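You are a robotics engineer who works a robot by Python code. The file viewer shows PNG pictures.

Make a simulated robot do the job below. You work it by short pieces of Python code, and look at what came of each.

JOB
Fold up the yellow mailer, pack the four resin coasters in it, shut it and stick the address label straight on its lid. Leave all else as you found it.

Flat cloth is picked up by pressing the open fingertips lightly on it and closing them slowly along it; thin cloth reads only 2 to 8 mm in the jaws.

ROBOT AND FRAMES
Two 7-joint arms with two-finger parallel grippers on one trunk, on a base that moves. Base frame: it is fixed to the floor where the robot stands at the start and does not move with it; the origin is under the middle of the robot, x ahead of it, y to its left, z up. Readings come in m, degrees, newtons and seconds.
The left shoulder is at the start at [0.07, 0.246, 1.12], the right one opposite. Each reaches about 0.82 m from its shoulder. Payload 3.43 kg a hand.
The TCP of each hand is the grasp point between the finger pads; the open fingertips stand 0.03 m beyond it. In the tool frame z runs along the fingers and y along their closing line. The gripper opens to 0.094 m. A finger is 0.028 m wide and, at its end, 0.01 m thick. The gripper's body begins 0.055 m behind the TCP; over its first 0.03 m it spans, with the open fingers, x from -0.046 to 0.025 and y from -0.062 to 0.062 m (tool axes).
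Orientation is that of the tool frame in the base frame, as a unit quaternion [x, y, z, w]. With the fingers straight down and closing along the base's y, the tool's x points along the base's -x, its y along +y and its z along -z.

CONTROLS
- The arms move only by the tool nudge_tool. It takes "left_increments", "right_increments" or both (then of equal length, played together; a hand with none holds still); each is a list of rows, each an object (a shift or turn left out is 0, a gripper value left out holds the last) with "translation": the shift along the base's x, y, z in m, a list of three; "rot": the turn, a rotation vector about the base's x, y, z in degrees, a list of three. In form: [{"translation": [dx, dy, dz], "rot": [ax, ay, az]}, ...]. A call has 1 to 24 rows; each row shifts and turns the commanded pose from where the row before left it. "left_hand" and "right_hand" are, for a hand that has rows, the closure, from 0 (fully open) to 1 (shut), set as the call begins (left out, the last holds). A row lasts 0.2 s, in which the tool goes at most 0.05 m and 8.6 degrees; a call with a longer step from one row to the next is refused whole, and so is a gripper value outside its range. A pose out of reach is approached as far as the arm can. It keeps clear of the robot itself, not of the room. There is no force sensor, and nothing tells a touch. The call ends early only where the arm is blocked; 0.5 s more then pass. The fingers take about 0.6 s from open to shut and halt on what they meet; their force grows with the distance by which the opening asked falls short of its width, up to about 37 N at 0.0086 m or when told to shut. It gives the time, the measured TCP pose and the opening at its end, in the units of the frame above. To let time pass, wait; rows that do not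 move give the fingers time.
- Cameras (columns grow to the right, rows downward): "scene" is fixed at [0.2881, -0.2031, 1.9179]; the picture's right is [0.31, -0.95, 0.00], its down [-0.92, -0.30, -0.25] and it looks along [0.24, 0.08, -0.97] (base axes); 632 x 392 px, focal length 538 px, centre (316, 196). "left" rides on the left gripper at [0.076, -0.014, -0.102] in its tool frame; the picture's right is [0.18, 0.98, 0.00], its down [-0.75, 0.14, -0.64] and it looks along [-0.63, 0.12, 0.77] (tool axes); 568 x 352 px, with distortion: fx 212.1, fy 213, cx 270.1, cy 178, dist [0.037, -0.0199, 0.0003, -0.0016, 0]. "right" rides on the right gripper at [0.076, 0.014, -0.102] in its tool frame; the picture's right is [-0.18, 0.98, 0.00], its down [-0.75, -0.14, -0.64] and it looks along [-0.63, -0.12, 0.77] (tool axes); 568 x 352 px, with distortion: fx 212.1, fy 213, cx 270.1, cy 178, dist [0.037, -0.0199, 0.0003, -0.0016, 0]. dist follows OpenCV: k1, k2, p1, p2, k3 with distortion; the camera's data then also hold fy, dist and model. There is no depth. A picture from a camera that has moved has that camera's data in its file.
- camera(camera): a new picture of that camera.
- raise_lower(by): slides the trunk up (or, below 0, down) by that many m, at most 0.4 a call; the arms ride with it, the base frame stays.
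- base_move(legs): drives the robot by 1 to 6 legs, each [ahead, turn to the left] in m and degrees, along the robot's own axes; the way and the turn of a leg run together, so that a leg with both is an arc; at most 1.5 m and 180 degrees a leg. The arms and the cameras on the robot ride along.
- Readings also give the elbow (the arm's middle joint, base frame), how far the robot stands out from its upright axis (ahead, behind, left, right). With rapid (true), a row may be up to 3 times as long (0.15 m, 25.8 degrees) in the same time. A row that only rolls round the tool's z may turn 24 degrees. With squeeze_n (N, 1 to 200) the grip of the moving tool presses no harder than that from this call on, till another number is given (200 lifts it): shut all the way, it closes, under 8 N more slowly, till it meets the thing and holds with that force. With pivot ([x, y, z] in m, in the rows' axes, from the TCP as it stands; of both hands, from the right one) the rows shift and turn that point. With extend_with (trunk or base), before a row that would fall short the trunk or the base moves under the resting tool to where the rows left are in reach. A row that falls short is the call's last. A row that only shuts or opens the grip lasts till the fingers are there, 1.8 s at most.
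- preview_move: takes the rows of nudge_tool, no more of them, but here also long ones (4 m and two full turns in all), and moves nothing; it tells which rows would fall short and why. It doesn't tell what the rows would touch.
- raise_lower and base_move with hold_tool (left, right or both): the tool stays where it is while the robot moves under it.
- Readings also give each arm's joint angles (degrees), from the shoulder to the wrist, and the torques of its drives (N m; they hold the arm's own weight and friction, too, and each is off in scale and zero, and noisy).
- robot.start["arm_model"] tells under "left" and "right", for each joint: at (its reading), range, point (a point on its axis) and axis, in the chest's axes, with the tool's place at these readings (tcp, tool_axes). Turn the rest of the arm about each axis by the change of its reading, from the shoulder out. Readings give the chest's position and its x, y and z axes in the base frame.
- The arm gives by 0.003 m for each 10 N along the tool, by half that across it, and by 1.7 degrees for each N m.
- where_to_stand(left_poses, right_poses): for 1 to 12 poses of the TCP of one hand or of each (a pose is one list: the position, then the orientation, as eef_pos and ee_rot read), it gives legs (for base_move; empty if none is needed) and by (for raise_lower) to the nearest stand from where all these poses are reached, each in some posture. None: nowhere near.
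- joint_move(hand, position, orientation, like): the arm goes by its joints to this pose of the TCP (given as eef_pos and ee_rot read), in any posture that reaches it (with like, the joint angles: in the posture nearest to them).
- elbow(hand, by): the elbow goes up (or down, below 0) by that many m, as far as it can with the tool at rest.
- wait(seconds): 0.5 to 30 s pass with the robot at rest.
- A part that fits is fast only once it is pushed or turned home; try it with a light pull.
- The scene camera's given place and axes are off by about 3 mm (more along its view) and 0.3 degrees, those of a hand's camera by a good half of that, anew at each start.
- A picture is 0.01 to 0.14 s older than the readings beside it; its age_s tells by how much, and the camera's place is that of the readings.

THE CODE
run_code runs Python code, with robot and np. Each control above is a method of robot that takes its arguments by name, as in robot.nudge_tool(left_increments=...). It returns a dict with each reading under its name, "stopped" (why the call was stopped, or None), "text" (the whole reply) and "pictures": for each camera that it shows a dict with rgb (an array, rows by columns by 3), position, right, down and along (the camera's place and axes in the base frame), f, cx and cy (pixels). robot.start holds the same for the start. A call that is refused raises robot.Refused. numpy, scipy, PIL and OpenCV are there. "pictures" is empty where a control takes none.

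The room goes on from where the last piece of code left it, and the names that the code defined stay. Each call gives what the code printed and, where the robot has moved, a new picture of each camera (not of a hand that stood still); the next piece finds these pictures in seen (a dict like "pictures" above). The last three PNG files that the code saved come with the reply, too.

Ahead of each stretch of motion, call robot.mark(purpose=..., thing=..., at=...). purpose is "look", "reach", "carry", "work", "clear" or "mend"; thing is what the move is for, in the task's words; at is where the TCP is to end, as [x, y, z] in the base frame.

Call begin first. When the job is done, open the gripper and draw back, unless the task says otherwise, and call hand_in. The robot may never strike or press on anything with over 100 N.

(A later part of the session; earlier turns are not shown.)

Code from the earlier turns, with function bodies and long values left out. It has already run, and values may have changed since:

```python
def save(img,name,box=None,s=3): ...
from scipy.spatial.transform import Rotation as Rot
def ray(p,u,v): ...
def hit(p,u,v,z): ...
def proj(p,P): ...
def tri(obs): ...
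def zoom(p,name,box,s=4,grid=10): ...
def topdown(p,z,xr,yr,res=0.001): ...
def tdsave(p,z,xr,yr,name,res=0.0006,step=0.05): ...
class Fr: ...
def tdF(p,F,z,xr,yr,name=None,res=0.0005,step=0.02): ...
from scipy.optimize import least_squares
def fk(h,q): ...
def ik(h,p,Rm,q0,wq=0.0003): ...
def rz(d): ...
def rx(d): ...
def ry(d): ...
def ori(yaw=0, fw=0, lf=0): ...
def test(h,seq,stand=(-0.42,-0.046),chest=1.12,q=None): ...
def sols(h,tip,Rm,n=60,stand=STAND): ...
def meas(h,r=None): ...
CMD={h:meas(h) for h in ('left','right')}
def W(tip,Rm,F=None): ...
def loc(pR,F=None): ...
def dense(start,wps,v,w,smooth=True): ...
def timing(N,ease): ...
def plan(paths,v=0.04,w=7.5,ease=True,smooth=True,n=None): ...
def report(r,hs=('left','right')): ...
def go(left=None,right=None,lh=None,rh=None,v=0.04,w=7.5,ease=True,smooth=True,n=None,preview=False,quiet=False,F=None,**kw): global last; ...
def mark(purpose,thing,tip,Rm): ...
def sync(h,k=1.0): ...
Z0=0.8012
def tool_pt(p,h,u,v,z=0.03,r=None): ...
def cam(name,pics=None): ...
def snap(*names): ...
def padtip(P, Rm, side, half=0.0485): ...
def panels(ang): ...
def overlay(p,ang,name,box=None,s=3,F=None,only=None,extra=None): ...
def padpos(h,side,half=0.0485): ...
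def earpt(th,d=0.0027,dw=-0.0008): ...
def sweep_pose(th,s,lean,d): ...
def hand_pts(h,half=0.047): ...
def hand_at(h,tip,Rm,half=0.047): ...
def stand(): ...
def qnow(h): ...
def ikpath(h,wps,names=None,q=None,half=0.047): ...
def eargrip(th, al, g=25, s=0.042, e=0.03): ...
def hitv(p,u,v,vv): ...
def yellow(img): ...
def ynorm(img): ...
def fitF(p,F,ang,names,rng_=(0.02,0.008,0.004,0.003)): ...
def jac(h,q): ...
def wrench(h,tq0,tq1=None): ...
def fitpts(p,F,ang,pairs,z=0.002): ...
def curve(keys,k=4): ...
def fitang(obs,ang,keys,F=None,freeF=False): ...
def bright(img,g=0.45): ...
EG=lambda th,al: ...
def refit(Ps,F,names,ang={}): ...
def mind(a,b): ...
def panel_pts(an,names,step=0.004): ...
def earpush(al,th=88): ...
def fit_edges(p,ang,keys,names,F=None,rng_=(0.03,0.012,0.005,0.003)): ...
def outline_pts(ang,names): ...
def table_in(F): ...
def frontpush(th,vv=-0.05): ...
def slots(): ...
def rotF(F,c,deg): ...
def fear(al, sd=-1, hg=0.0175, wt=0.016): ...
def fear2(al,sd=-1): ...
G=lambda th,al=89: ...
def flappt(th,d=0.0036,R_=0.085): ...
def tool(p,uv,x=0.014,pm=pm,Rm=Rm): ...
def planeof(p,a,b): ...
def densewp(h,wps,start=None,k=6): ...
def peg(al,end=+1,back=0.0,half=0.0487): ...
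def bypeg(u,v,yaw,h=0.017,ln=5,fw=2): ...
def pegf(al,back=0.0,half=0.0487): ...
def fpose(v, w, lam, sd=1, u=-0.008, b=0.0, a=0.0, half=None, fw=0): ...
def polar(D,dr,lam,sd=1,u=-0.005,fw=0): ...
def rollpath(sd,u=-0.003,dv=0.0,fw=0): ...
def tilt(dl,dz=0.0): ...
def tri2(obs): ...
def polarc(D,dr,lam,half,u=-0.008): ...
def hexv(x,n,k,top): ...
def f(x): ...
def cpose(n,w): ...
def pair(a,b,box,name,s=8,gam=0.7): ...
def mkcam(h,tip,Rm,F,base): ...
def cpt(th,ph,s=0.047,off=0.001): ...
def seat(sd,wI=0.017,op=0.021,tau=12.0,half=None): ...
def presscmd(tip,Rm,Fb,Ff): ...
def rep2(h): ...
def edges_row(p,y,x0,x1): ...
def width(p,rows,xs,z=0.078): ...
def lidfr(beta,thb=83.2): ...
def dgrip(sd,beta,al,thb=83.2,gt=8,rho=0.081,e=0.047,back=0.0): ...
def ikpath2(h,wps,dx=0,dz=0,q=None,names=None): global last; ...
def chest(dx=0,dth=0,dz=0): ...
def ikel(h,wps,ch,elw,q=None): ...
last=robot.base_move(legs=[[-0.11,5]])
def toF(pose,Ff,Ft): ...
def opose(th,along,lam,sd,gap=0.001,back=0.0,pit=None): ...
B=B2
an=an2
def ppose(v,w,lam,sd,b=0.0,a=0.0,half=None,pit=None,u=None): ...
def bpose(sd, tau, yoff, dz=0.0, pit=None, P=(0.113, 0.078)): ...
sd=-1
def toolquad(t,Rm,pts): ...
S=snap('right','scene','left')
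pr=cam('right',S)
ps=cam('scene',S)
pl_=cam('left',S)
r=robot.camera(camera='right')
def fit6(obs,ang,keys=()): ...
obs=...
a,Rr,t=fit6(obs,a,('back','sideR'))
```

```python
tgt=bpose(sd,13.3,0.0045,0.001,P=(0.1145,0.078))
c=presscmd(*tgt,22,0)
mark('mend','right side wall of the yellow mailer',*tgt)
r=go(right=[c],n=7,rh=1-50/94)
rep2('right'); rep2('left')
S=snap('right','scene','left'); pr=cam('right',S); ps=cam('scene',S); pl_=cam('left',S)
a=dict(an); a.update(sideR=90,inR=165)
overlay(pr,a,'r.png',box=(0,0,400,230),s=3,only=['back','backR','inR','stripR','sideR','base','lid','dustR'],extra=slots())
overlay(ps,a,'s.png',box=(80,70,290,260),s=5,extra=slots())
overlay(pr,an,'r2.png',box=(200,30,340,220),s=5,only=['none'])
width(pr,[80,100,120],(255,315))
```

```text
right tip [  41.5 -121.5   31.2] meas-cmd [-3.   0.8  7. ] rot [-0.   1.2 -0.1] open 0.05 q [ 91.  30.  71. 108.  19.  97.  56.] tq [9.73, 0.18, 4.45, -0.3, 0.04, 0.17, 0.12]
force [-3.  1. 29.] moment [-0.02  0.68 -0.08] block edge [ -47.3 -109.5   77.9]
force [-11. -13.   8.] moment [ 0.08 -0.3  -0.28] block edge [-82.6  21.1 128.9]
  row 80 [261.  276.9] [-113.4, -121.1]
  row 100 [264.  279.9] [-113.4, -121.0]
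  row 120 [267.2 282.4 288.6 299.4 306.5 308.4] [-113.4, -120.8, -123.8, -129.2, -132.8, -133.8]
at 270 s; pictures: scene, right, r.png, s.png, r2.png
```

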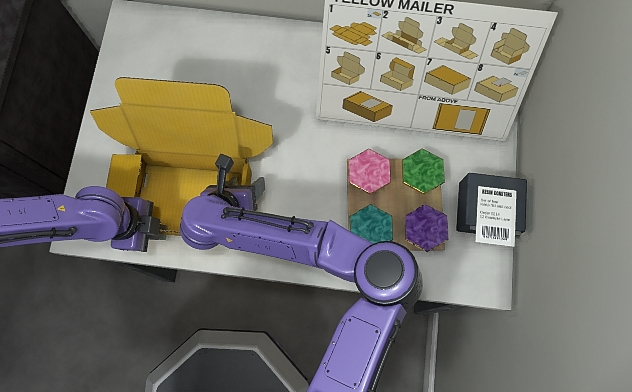

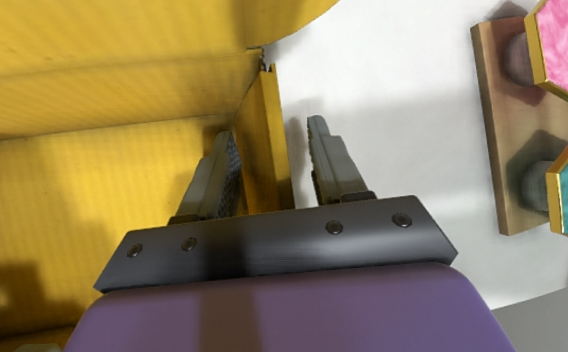

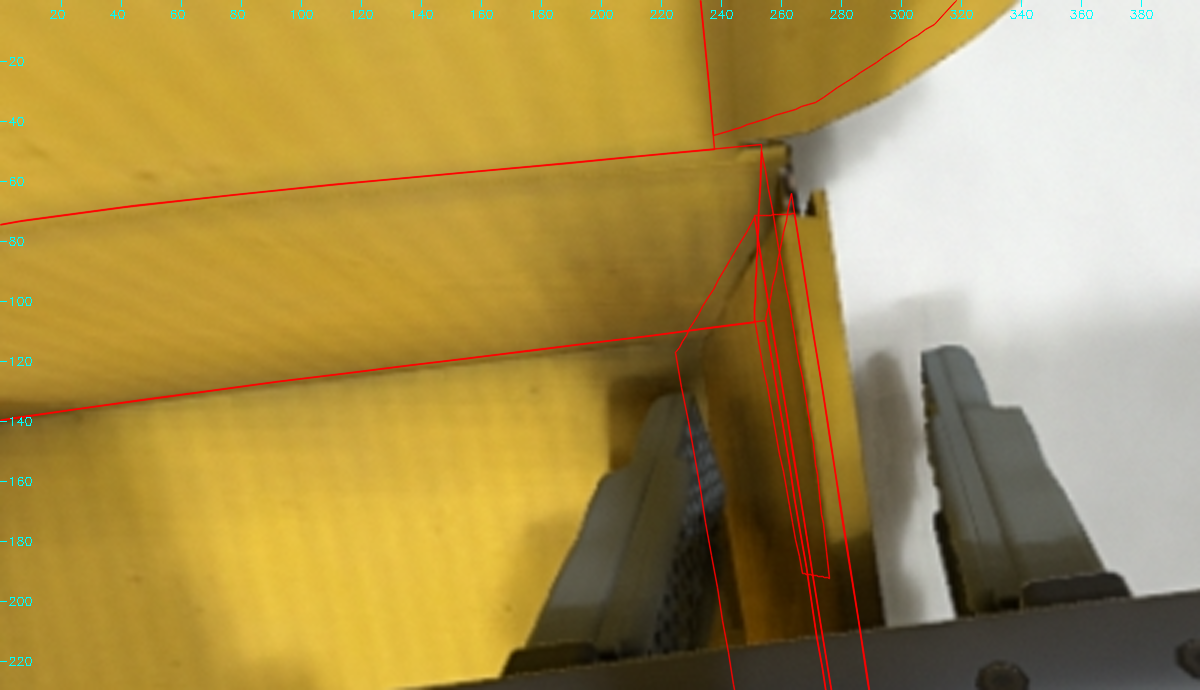

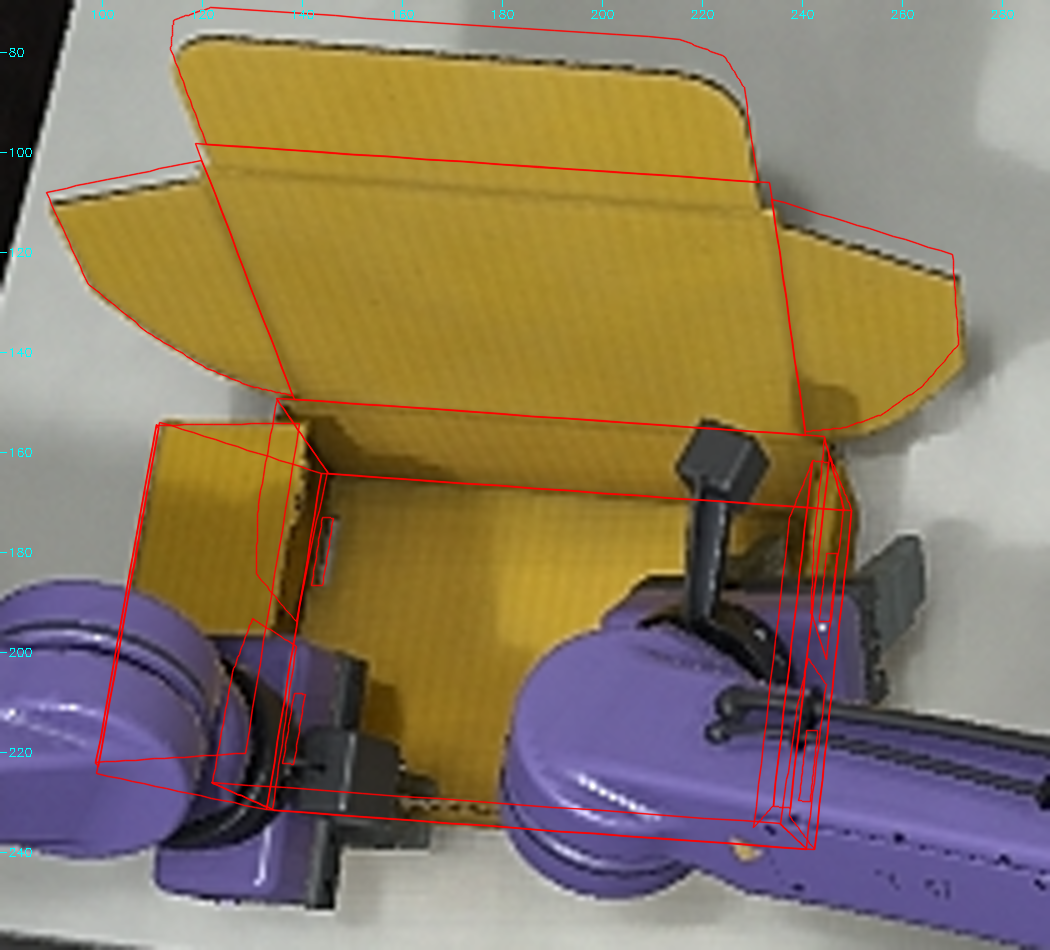

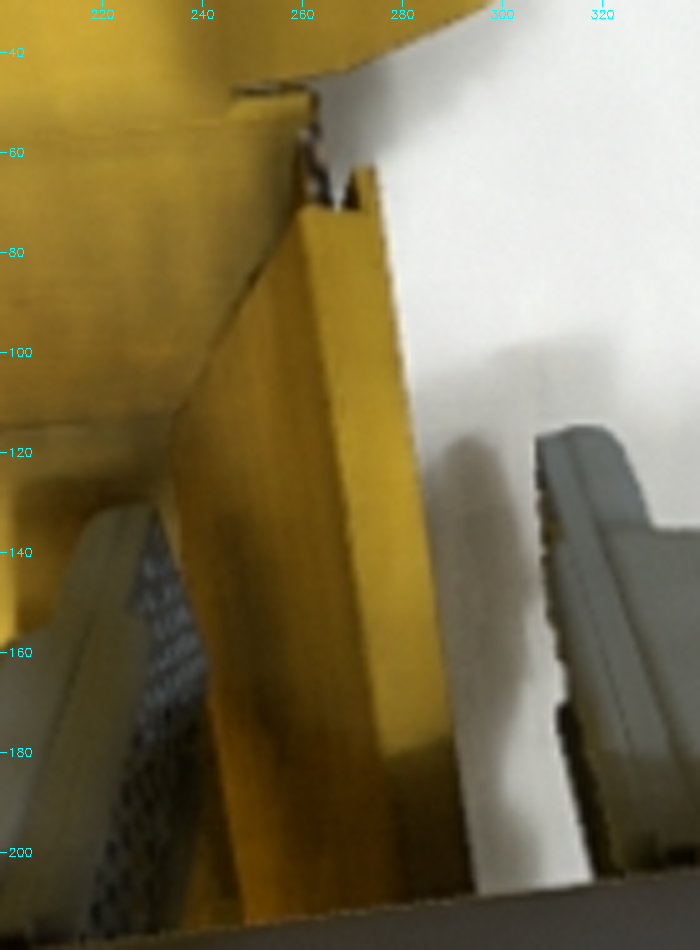

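```python
tgt=bpose(sd,13.3,0.0045,0.001,P=(0.1140,0.078))
c=presscmd(*tgt,32,6)
mark('work','right side wall of the yellow mailer',*tgt)
r=go(right=[c],n=5)
rep2('right')
p0=pr
S=snap('right'); pr=cam('right',S)
pair(p0,pr,(215,35,325,215),'r.png',s=5)
width(pr,[80,100,120],(255,295))
```

```text
right tip [  41.9 -120.7   28.5] meas-cmd [-4.2  1.6  7.9] rot [0.  2.  0.2] open 0.05 q [ 91.  30.  70. 108.  18.  97.  56.] tq [8.2, 0.58, 2.11, -0.21, -0.12, -0.22, 0.27]
force [-6.  4. 33.] moment [0.02 1.18 0.1 ] block edge [ -47.3 -109.1   74.6]
  row 80 [261.  278.4] [-112.6, -120.8]
  row 100 [263.9 281.3] [-112.5, -120.8]
  row 120 [267.3 284.4] [-112.6, -120.8]
at 271 s; pictures: scene, r.png
```

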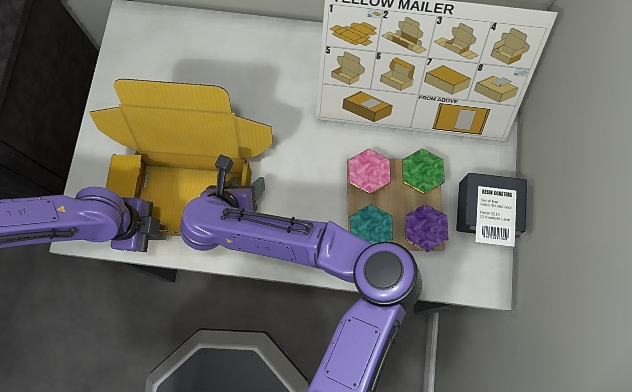

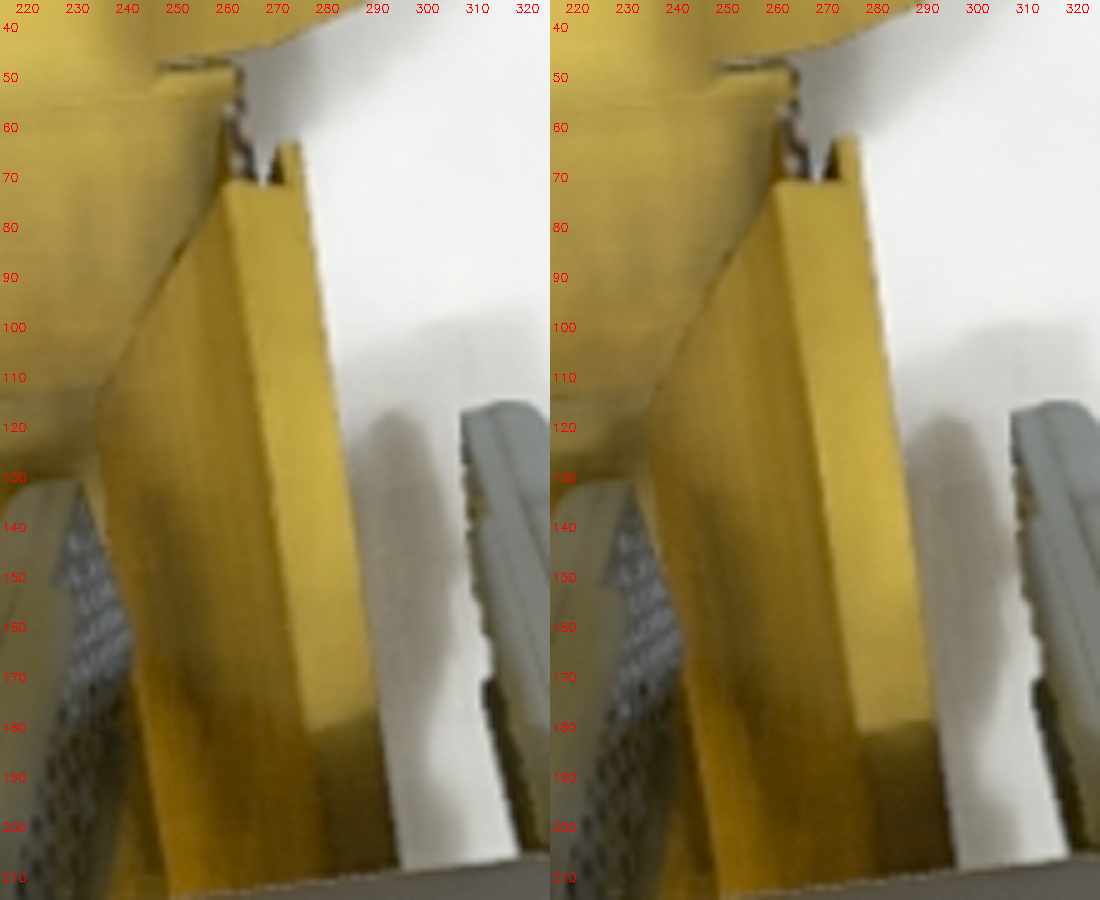

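```python
last=robot.wait(seconds=30)
rep2('right'); report(last,['right'])
p0=pr
S=snap('right'); pr=cam('right',S)
pair(p0,pr,(215,35,325,215),'r.png',s=5)
width(pr,[80,100,120],(255,295))
```

```text
force [-0.  9. 30.] moment [0.02 1.11 0.1 ] block edge [ -46.2 -108.5   73.7]
right tip [  43.1 -120.    27.7] meas-cmd [-3.1  2.2  7.1] rot [0.  1.9 0.2] open 0.0497 q [ 91.  30.  70. 107.  18.  97.  56.] tq [8.26, 1.26, 2.7, -0.75, -0.05, 0.12, 0.22]
  row 80 [261.1 279.2] [-112.3, -120.7]
  row 100 [264.1 281.9] [-112.2, -120.6]
  row 120 [267.4 284.4] [-112.3, -120.4]
at 302 s; pictures: scene, r.png
```

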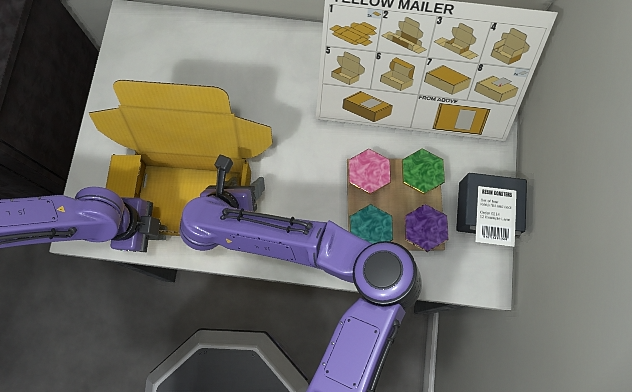

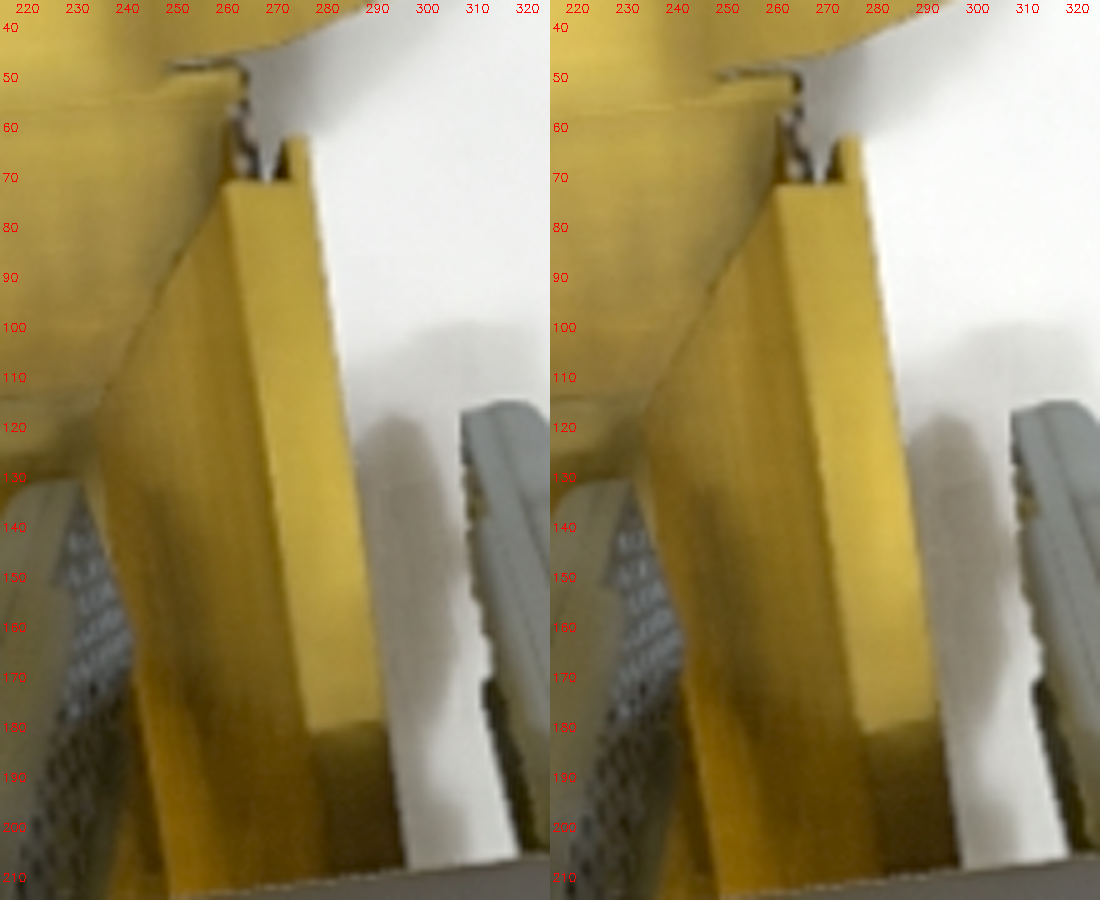

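```python
tgt=bpose(sd,13.3,0.0045,0.001,P=(0.1150,0.078))
c=presscmd(*tgt,32,6)
mark('work','right side wall of the yellow mailer',*tgt)
r=go(right=[c],n=8,rh=1.0,squeeze_n=20)
rep2('right'); rep2('left')
p0=pr
S=snap('right'); pr=cam('right',S)
pair(p0,pr,(215,35,325,215),'r.png',s=5)
width(pr,[80,100,120],(250,295))
print(r['text'][-400:])
```

```text
right tip [  42.3 -122.1   29.5] meas-cmd [-3.9  1.1  8.9] rot [ 1.2  2.  -0.3] open 0.0223 q [ 89.  31.  73. 108.  17.  98.  56.] tq [6.64, 1.59, 0.08, 0.24, 0.23, 0.36, -0.1]
force [-2. -1. 39.] moment [ 0.7   1.18 -0.2 ] block edge [ -46.8 -110.7   75.8]
force [-17. -17.  11.] moment [-0.04 -0.13 -0.21] block edge [-83.   20.8 129.7]
  row 80 [254.7 272.5] [-111.6, -120.0]
  row 100 [251.8 258.2 275.3] [-108.7, -111.7, -119.8]
  row 120 [261.4 278.3 285.6 290.5] [-111.6, -119.6, -123.2, -125.6]
59, 0.08, 0.24, 0.23, 0.36, -0.1]
right_elbow: [0.4032, -0.2814, 1.105]
right joints allow a turn about the tool's z of: [180.0, -280.0]
trunk travel left (down, up): [-0.7, 0.14]
robot x, y, heading: [-0.0152, -0.016, 15.1]
stands out: [0.563, 0.272, 0.416, 0.437]
chest position: [-0.0176, -0.0148, 1.1207]
chest axes: [[0.9644, 0.2645, 0.0016], [-0.2645, 0.9644, -0.0001], [-0.0015, -0.0004, 1.0]]
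at 305 s; pictures: scene, right, r.png
```

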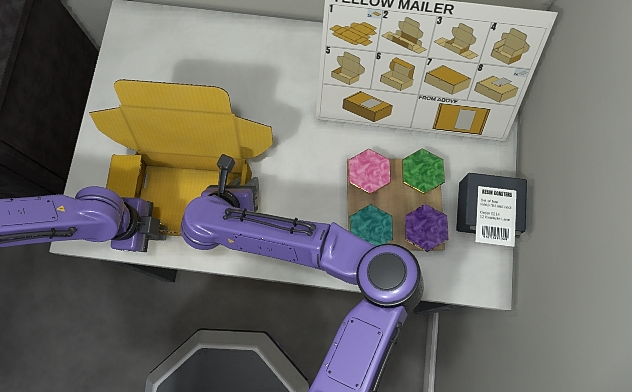

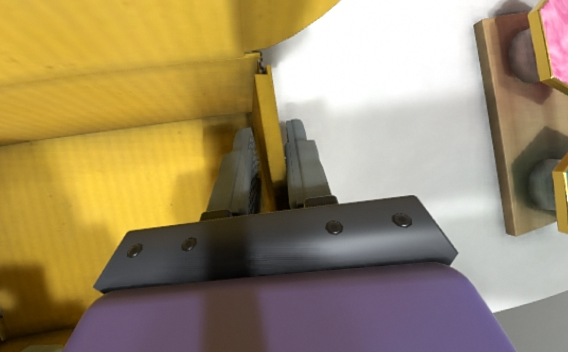

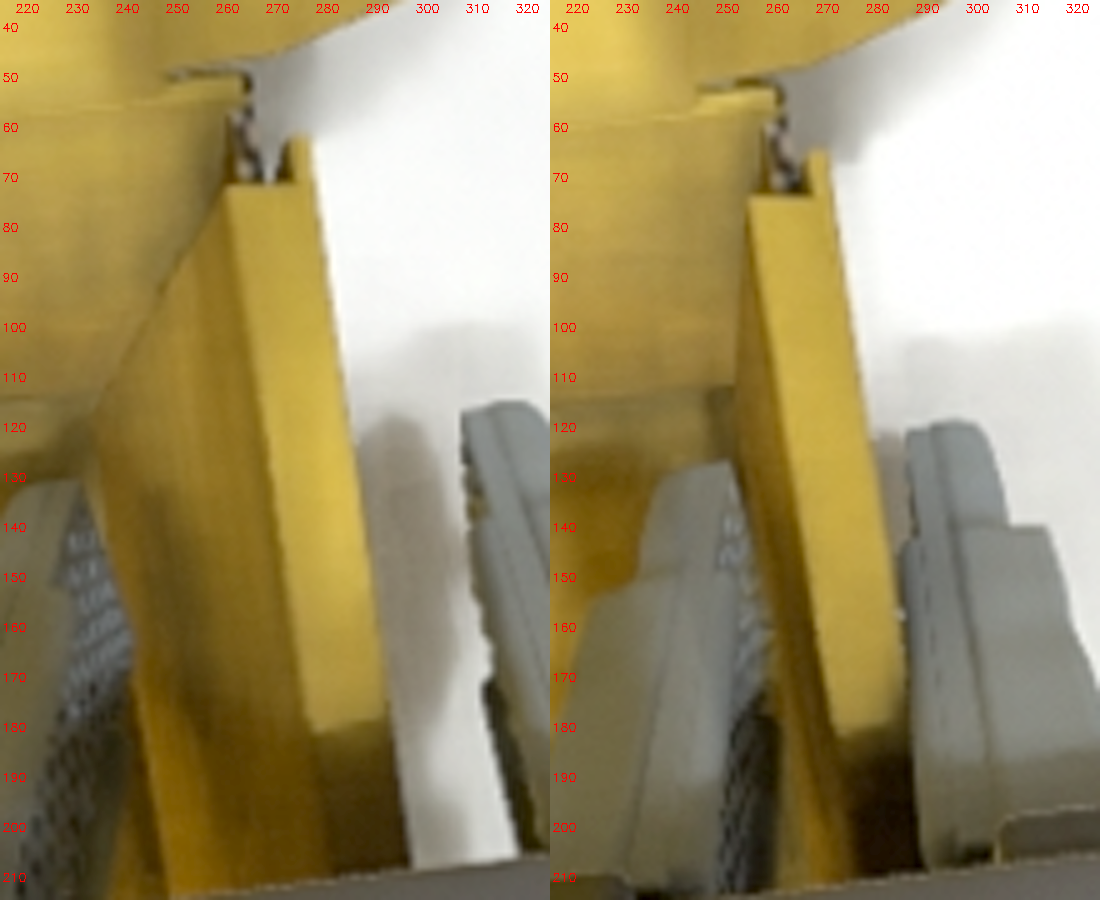

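```python
def onw(p,x,y,z):
    o=B.l(p['position'])-[0,0,Z0]; d=B.R.T@ray(p,x,y)[1]; return ((o+d*(z-o[2])/d[2])*1000).round(1)
print('foot far corner',onw(pr,251,112,0.003),'top far',onw(pr,254,73.5,0.078))
c=presscmd(*tgt,42,14)
r=go(right=[c],n=5)
rep2('right')
p0=pr
S=snap('right'); pr=cam('right',S)
pair(p0,pr,(235,45,295,135),'r.png',s=9)
width(pr,[80,100,120],(250,295))
```

```text
foot far corner [  70.6 -112.     3. ] top far [  70.1 -111.8   78. ]
right tip [  42.7 -121.7   29.6] meas-cmd [-5.2  2.  13.1] rot [ 1.3  2.7 -0.1] open 0.0222 q [ 89.  31.  72. 108.  16.  97.  56.] tq [2.83, 0.24, -2.45, -0.8, 0.45, 0.03, -0.1]
force [-0.  2. 57.] moment [ 0.76  1.61 -0.07] block edge [ -46.8 -110.5   75.2]
  row 80 [254.5 272. ] [-112.7, -121.0]
  row 100 [251.9 257.8 275.1] [-109.8, -112.6, -120.9]
  row 120 [261.3 278.3 285.6 290.5] [-112.7, -120.9, -124.5, -126.9]
at 306 s; pictures: scene, r.png
```

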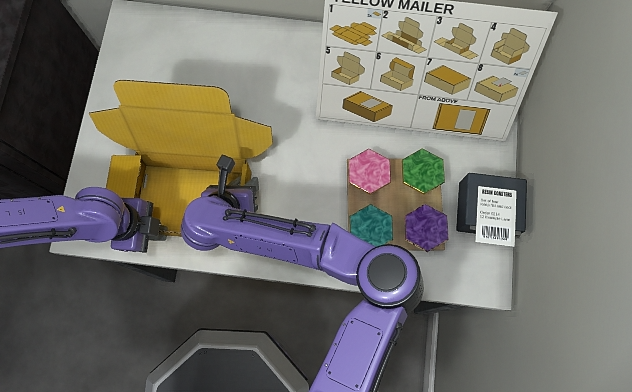

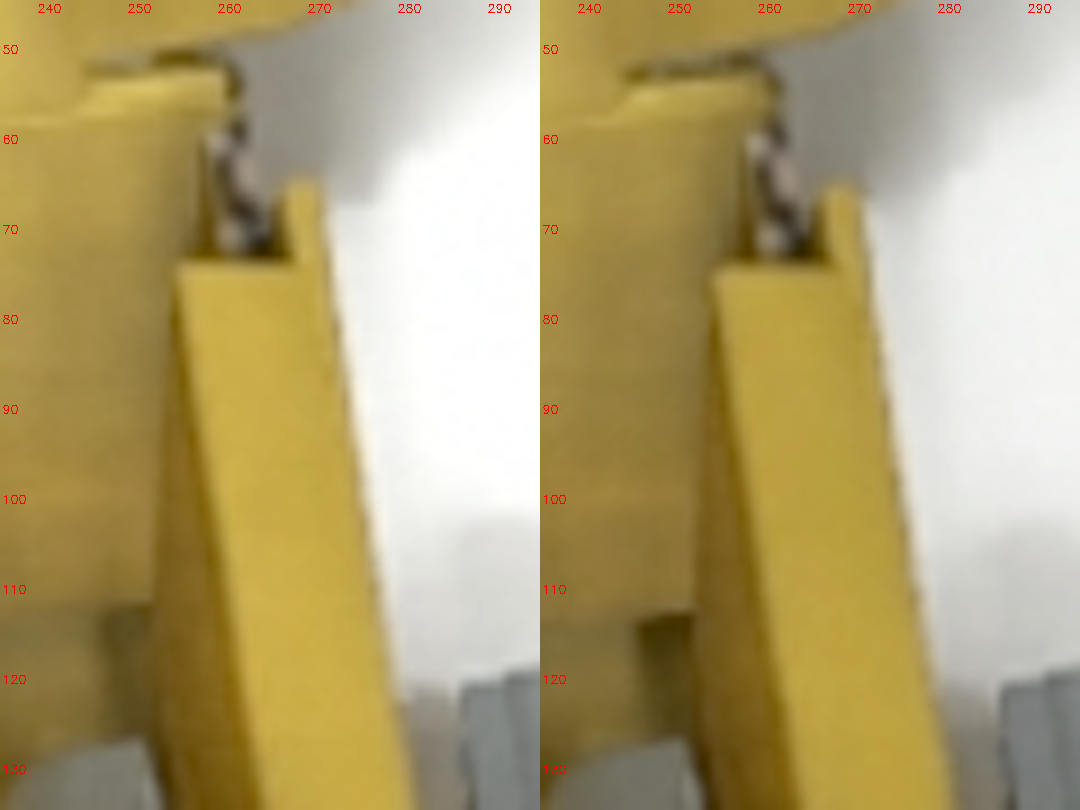

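```python
last=robot.wait(seconds=30)
rep2('right')
S=snap('right'); p1=cam('right',S)
c=presscmd(*tgt,40,4)
r=go(right=[c],n=5,rh=1-32/94)
rep2('right')
S=snap('right'); pr=cam('right',S)
pair(p1,pr,(230,45,300,215),'r.png',s=6)
width(pr,[80,100,120],(250,295))
```

```text
force [ 8.  6. 61.] moment [ 0.88  1.37 -0.06] block edge [ -45.7 -110.    75.1]
right tip [  43.  -121.2   28.5] meas-cmd [-4.   2.2  9.1] rot [0.5 2.3 0. ] open 0.032 q [ 89.  30.  72. 108.  16.  98.  56.] tq [6.72, 0.77, 0.47, -0.58, 0.19, 0.3, 0.26]
force [-1.  7. 39.] moment [0.28 1.36 0.01] block edge [ -46.7 -109.7   73.6]
  row 80 [253.6 272.6] [-109.5, -118.3]
  row 100 [250.5 257.  275.6] [-106.5, -109.5, -118.3]
  row 120 [260.4 279.  292.7] [-109.6, -118.4, -125.0]
at 338 s; pictures: scene, right, r.png
```

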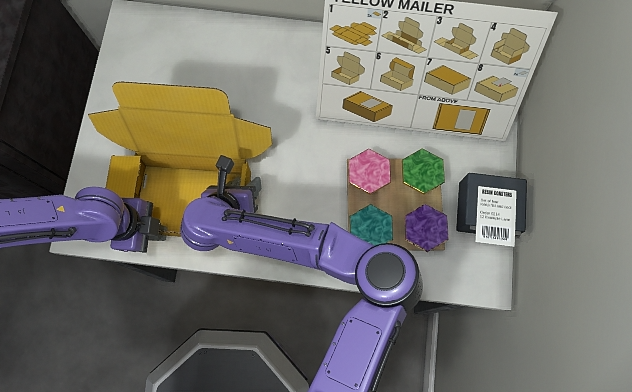

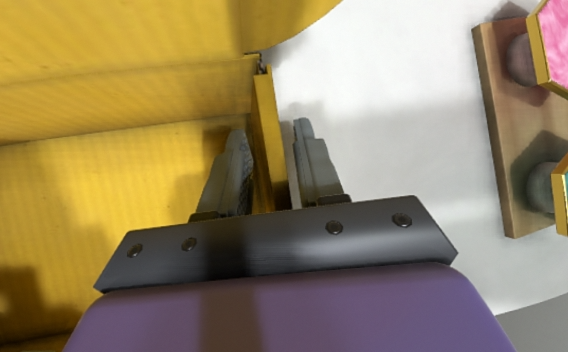

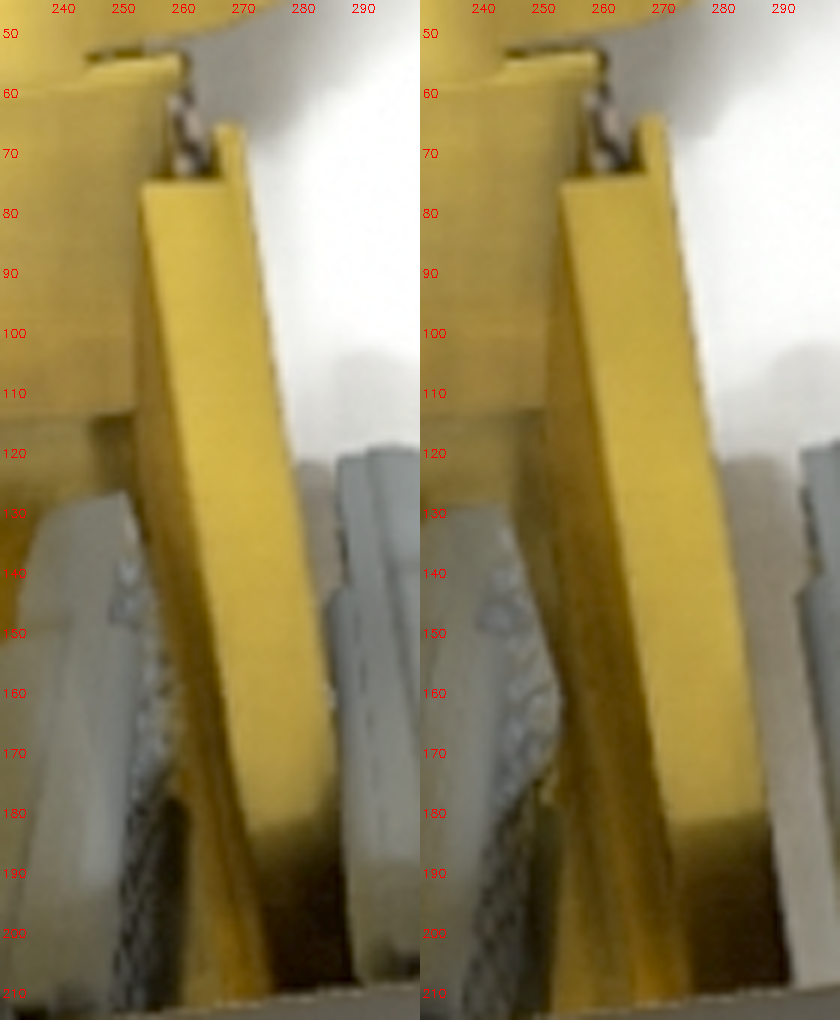

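```python
last=robot.wait(seconds=5)
up_=bpose(sd,13.3,0.0045,0.006,P=(0.1145,0.078))
mark('clear','right side wall of the yellow mailer',*up_)
r=go(right=[up_],n=10)
rep2('right'); rep2('left')
S=snap('right'); p1=cam('right',S)
width(p1,[80,100,120],(250,295))
last=robot.wait(seconds=8)
S=snap('right'); p2=cam('right',S)
width(p2,[80,100,120],(250,295))
pair(p1,p2,(230,45,300,215),'r.png',s=6)
```

```text
right tip [  40.4 -120.9   34.2] meas-cmd [-1.6  0.9  0.3] rot [0.1 0.2 0.2] open 0.032 q [ 90.  31.  73. 108.  20.  98.  53.] tq [14.14, 0.49, 8.93, -0.05, -0.58, -0.19, 0.03]
force [-8.  4. -1.] moment [0.08 0.1  0.12] block edge [ -47.  -109.7   83.5]
force [-6. -9.  4.] moment [-0.05 -0.12 -0.06] block edge [-81.3  21.8 127.9]
  row 80 [252.3 269.7] [-109.6, -118.1]
  row 100 [254.8 272.6] [-109.3, -118.1]
  row 120 [258.6 274.9 287.9 292.7] [-109.6, -117.7, -124.4, -126.9]
  row 80 [251.5 269.5] [-109.2, -118.0]
  row 100 [254.6 272.4] [-109.2, -118.0]
  row 120 [258.  288.3 292.7] [-109.3, -124.6, -126.9]
at 353 s; pictures: scene, right, r.png
```

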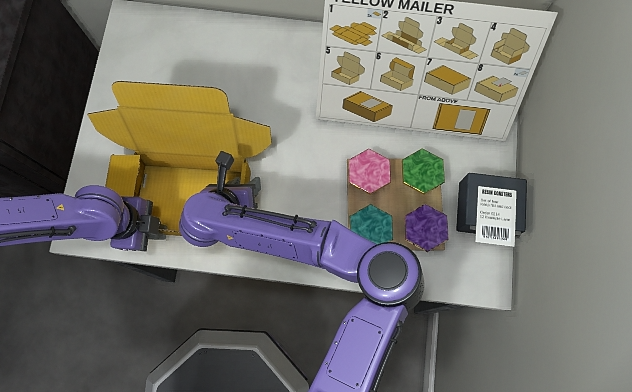

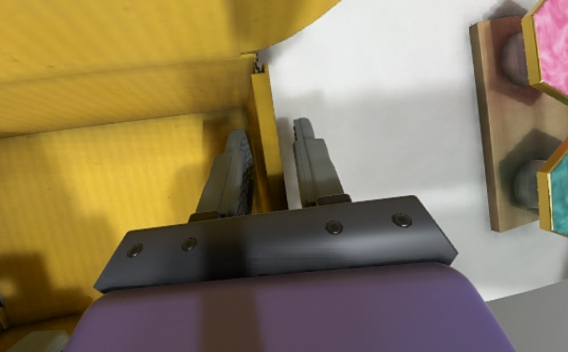

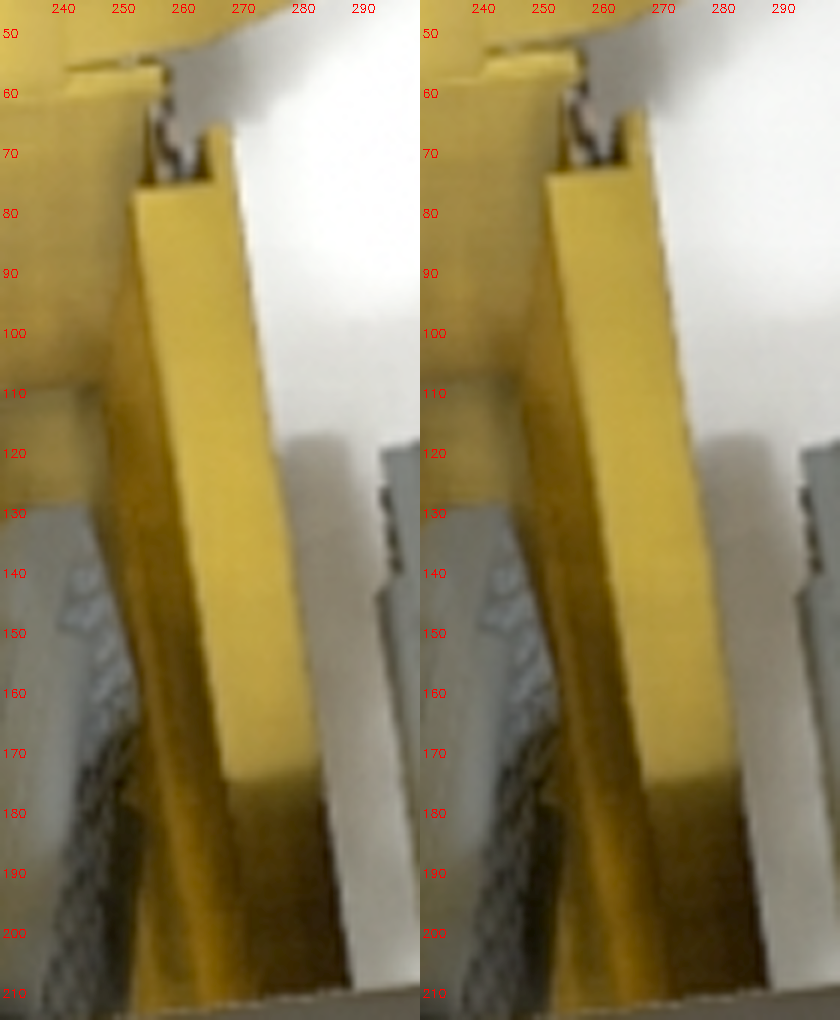

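```python
print('foot',onw(p2,246,108,0.003),'top',onw(p2,250.7,73.5,0.078))
S=snap('right','scene','left'); pr=cam('right',S); ps=cam('scene',S); pl_=cam('left',S)
an.update(sideR=90,inR=180,back=88)
overlay(pr,an,'r.png',box=(0,0,400,230),s=3,only=['back','backR','inR','stripR','sideR','base','lid','dustR'],extra=slots())
overlay(ps,an,'s.png',box=(80,70,290,260),s=5,extra=slots())
overlay(pl_,an,'l.png',s=2,only=['front','frontL','frontR','inL','base','sideL'])
report(last)
```

```text
foot [  72.7 -108.2    3. ] top [  72.  -109.3   78. ]
left tip [-75.9  47.9  30.3] meas-cmd [-0.9 -1.4  0.8] rot [-0.1 -0.2 -0.1] open 0.0072 q [125.  23.  40. 115. -54. -42. -14.] tq [12.81, 0.03, 6.44, -2.56, -0.03, -0.11, -0.03]
right tip [  39.6 -122.    34.4] meas-cmd [-2.4 -0.3  0.5] rot [0.1 0.3 0.2] open 0.032 q [ 90.  31.  73. 108.  20.  98.  53.] tq [14.77, 0.08, 8.95, 0.33, -0.6, -0.1, 0.06]
at 353 s; pictures: r.png, s.png, l.png
```

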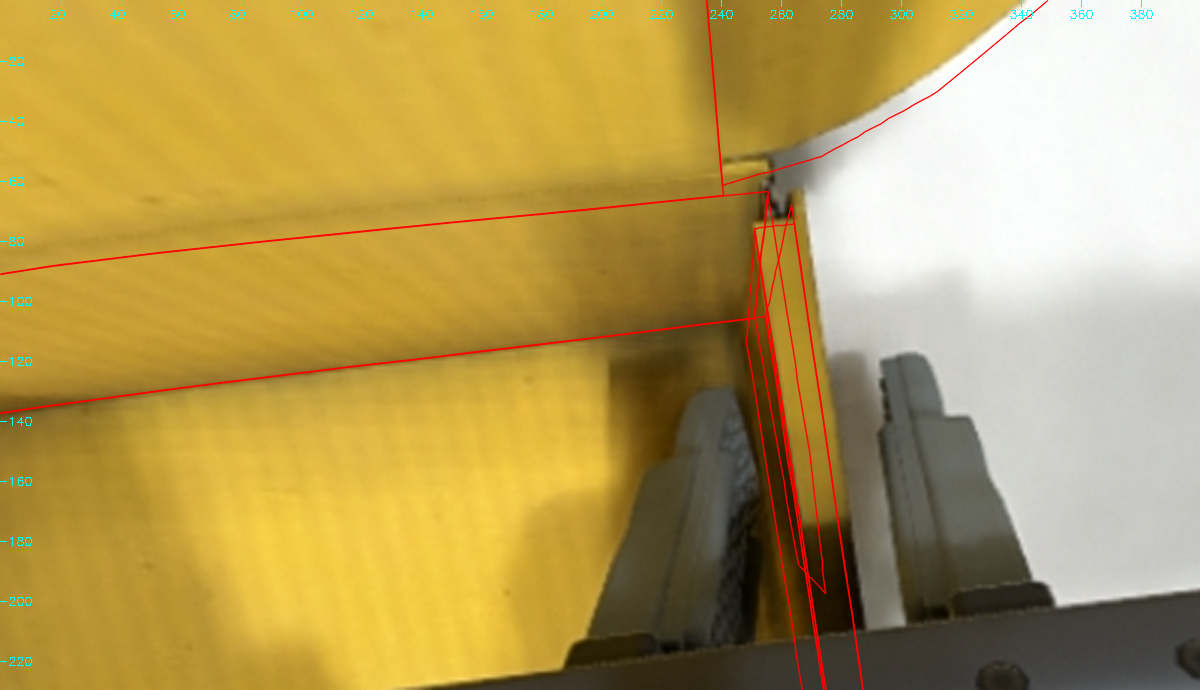

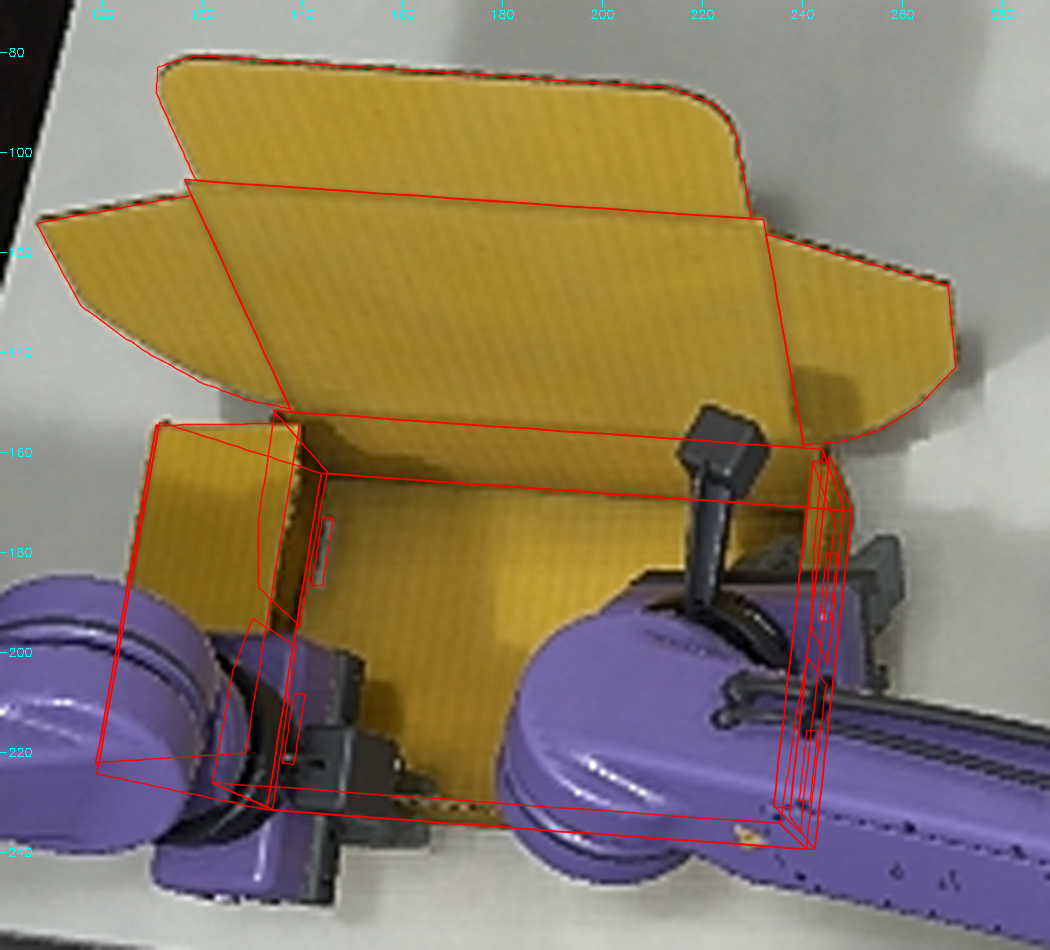

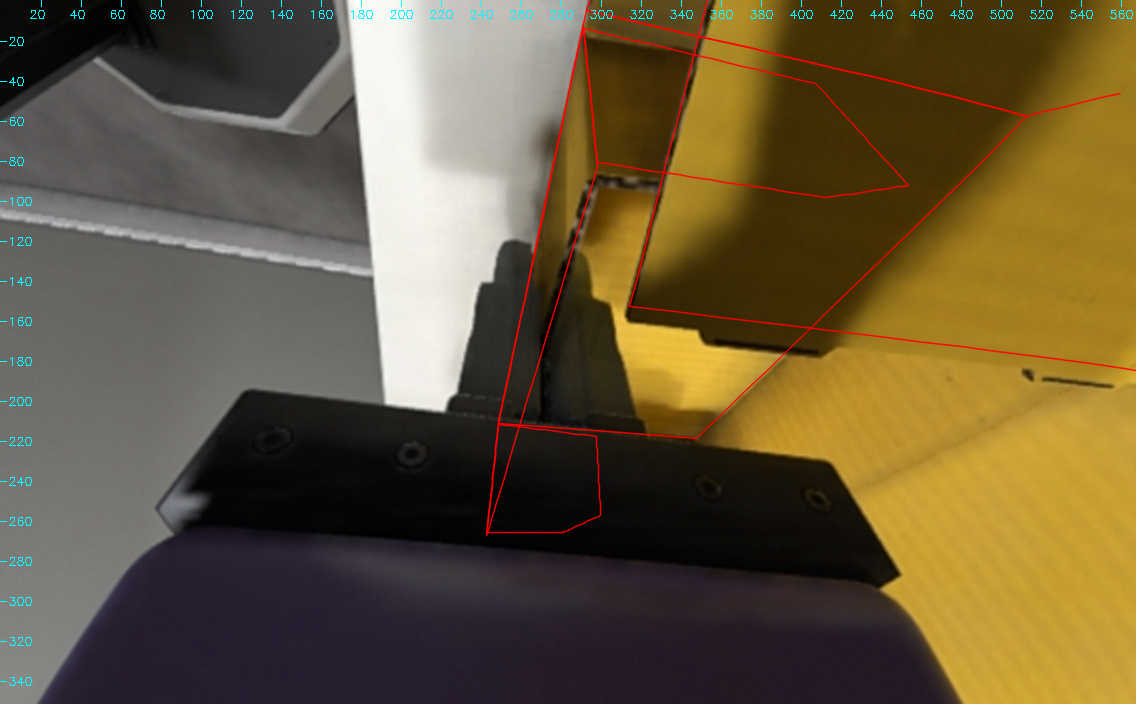

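```python
B=Fr(B.w([0,-0.001,0])[:2],B.deg)
t0,R0_=loc(CMD['right'])
RF=ori(90,-2.5,-12)
def slerp(Ra,Rb,s): return Rot.from_rotvec(Rot.from_matrix(Rb@Ra.T).as_rotvec()*s).as_matrix()@Ra
wpR=[(t0+[0,0,0.035],R0_),(t0+[-0.003,0,0.075],slerp(R0_,RF,0.08)),(np.array([-0.02,-0.10,0.122]),slerp(R0_,RF,0.5)),(np.array([-0.074,-0.066,0.108]),slerp(R0_,RF,0.95)),(np.array([-0.078,-0.058,0.07]),RF),(np.array([-0.076,-0.05,0.03]),RF)]
ikpath('right',wpR,half=0.02)
Lh=hand_at('left',*loc(CMD['left']),0.004)
dw=densewp('right',wpR,k=3)
print('left hand',[round(mind(Lh,hand_at('right',t,Rm,0.02)),3) for t,Rm in dw])
lidp=panel_pts(an,['lid','dustR','back','tuck']); wl=panel_pts(an,['front','sideR','inR','stripR'])
print('lid',[round(mind(lidp,hand_at('right',t,Rm,0.02)),3) for t,Rm in dw])
print('walls',[round(mind(wl,hand_at('right',t,Rm,0.02)),3) for t,Rm in dw])
go(right=wpR,v=0.03,preview=True)
```

```text
0 [ 94.  31.  75. 109.  22. 101.  50.] err 0.0 elbow [-0.17 -0.39  0.33] wrist [-0.078 -0.078  0.248] low [ 0.03  -0.093  0.055]
1 [ 97.  32.  79. 108.  28. 106.  51.] err 0.0 elbow [-0.17 -0.39  0.34] wrist [-0.069 -0.076  0.295] low [ 0.03  -0.091  0.097]
2 [ 90.  32.  93. 108.  37. 119.  80.] err 0.0 elbow [-0.17 -0.39  0.32] wrist [-0.068 -0.075  0.335] low [-0.05  -0.112  0.117]
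3 [ 70.  36. 111. 115.  40. 117. 122.] err 0.0 elbow [-0.19 -0.41  0.24] wrist [-0.085 -0.104  0.325] low [-0.103 -0.082  0.104]
4 [ 63.  36. 112. 115.  37. 111. 128.] err 0.0 elbow [-0.2  -0.41  0.22] wrist [-0.087 -0.104  0.285] low [-0.108 -0.072  0.066]
5 [ 59.  34. 110. 113.  34. 107. 129.] err 0.0 elbow [-0.21 -0.41  0.2 ] wrist [-0.085 -0.096  0.245] low [-0.106 -0.064  0.026]
left hand [np.float64(0.052), np.float64(0.053), np.float64(0.052), np.float64(0.054), np.float64(0.056), np.float64(0.061), np.float64(0.058), np.float64(0.055), np.float64(0.059), np.float64(0.064), np.float64(0.07), np.float64(0.072), np.float64(0.07), np.float64(0.064), np.float64(0.061), np.float64(0.055), np.float64(0.05), np.float64(0.045)]
lid [np.float64(0.023), np.float64(0.023), np.float64(0.023), np.float64(0.024), np.float64(0.028), np.float64(0.031), np.float64(0.046), np.float64(0.062), np.float64(0.078), np.float64(0.092), np.float64(0.105), np.float64(0.119), np.float64(0.117), np.float64(0.115), np.float64(0.113), np.float64(0.109), np.float64(0.105), np.float64(0.101)]
walls [np.float64(0.007), np.float64(0.007), np.float64(0.006), np.float64(0.007), np.float64(0.011), np.float64(0.023), np.float64(0.034), np.float64(0.036), np.float64(0.04), np.float64(0.038), np.float64(0.033), np.float64(0.032), np.float64(0.023), np.float64(0.019), np.float64(0.02), np.float64(0.02), np.float64(0.02), np.float64(0.02)]
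19 rows; every row is in reach
at 353 s; pictures: scene
```

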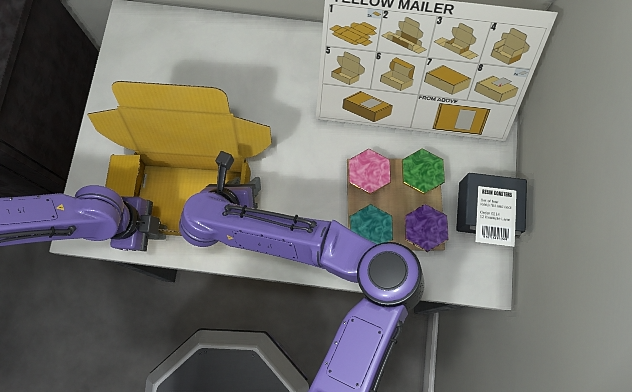

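```python
mark('reach','front wall of the yellow mailer',*wpR[-1])
r=go(right=wpR,v=0.025,rh=1-42/94,squeeze_n=30)
S=snap('right','scene'); pr=cam('right',S); ps=cam('scene',S)
overlay(pr,an,'r.png',s=2,only=['none'])
overlay(ps,an,'s.png',box=(80,70,290,260),s=5,only=['none'])
```

```text
right tip [-78.8 -48.8  32.5] meas-cmd [-2.8  1.2  2.5] rot [0.1 0.1 0.2] open 0.0419 q [ 60.  34. 109. 113.  35. 106. 130.] tq [12.46, 0.48, 8.42, 3.0, -0.07, -0.19, 0.08]
at 357 s; pictures: scene, right, r.png, s.png
```

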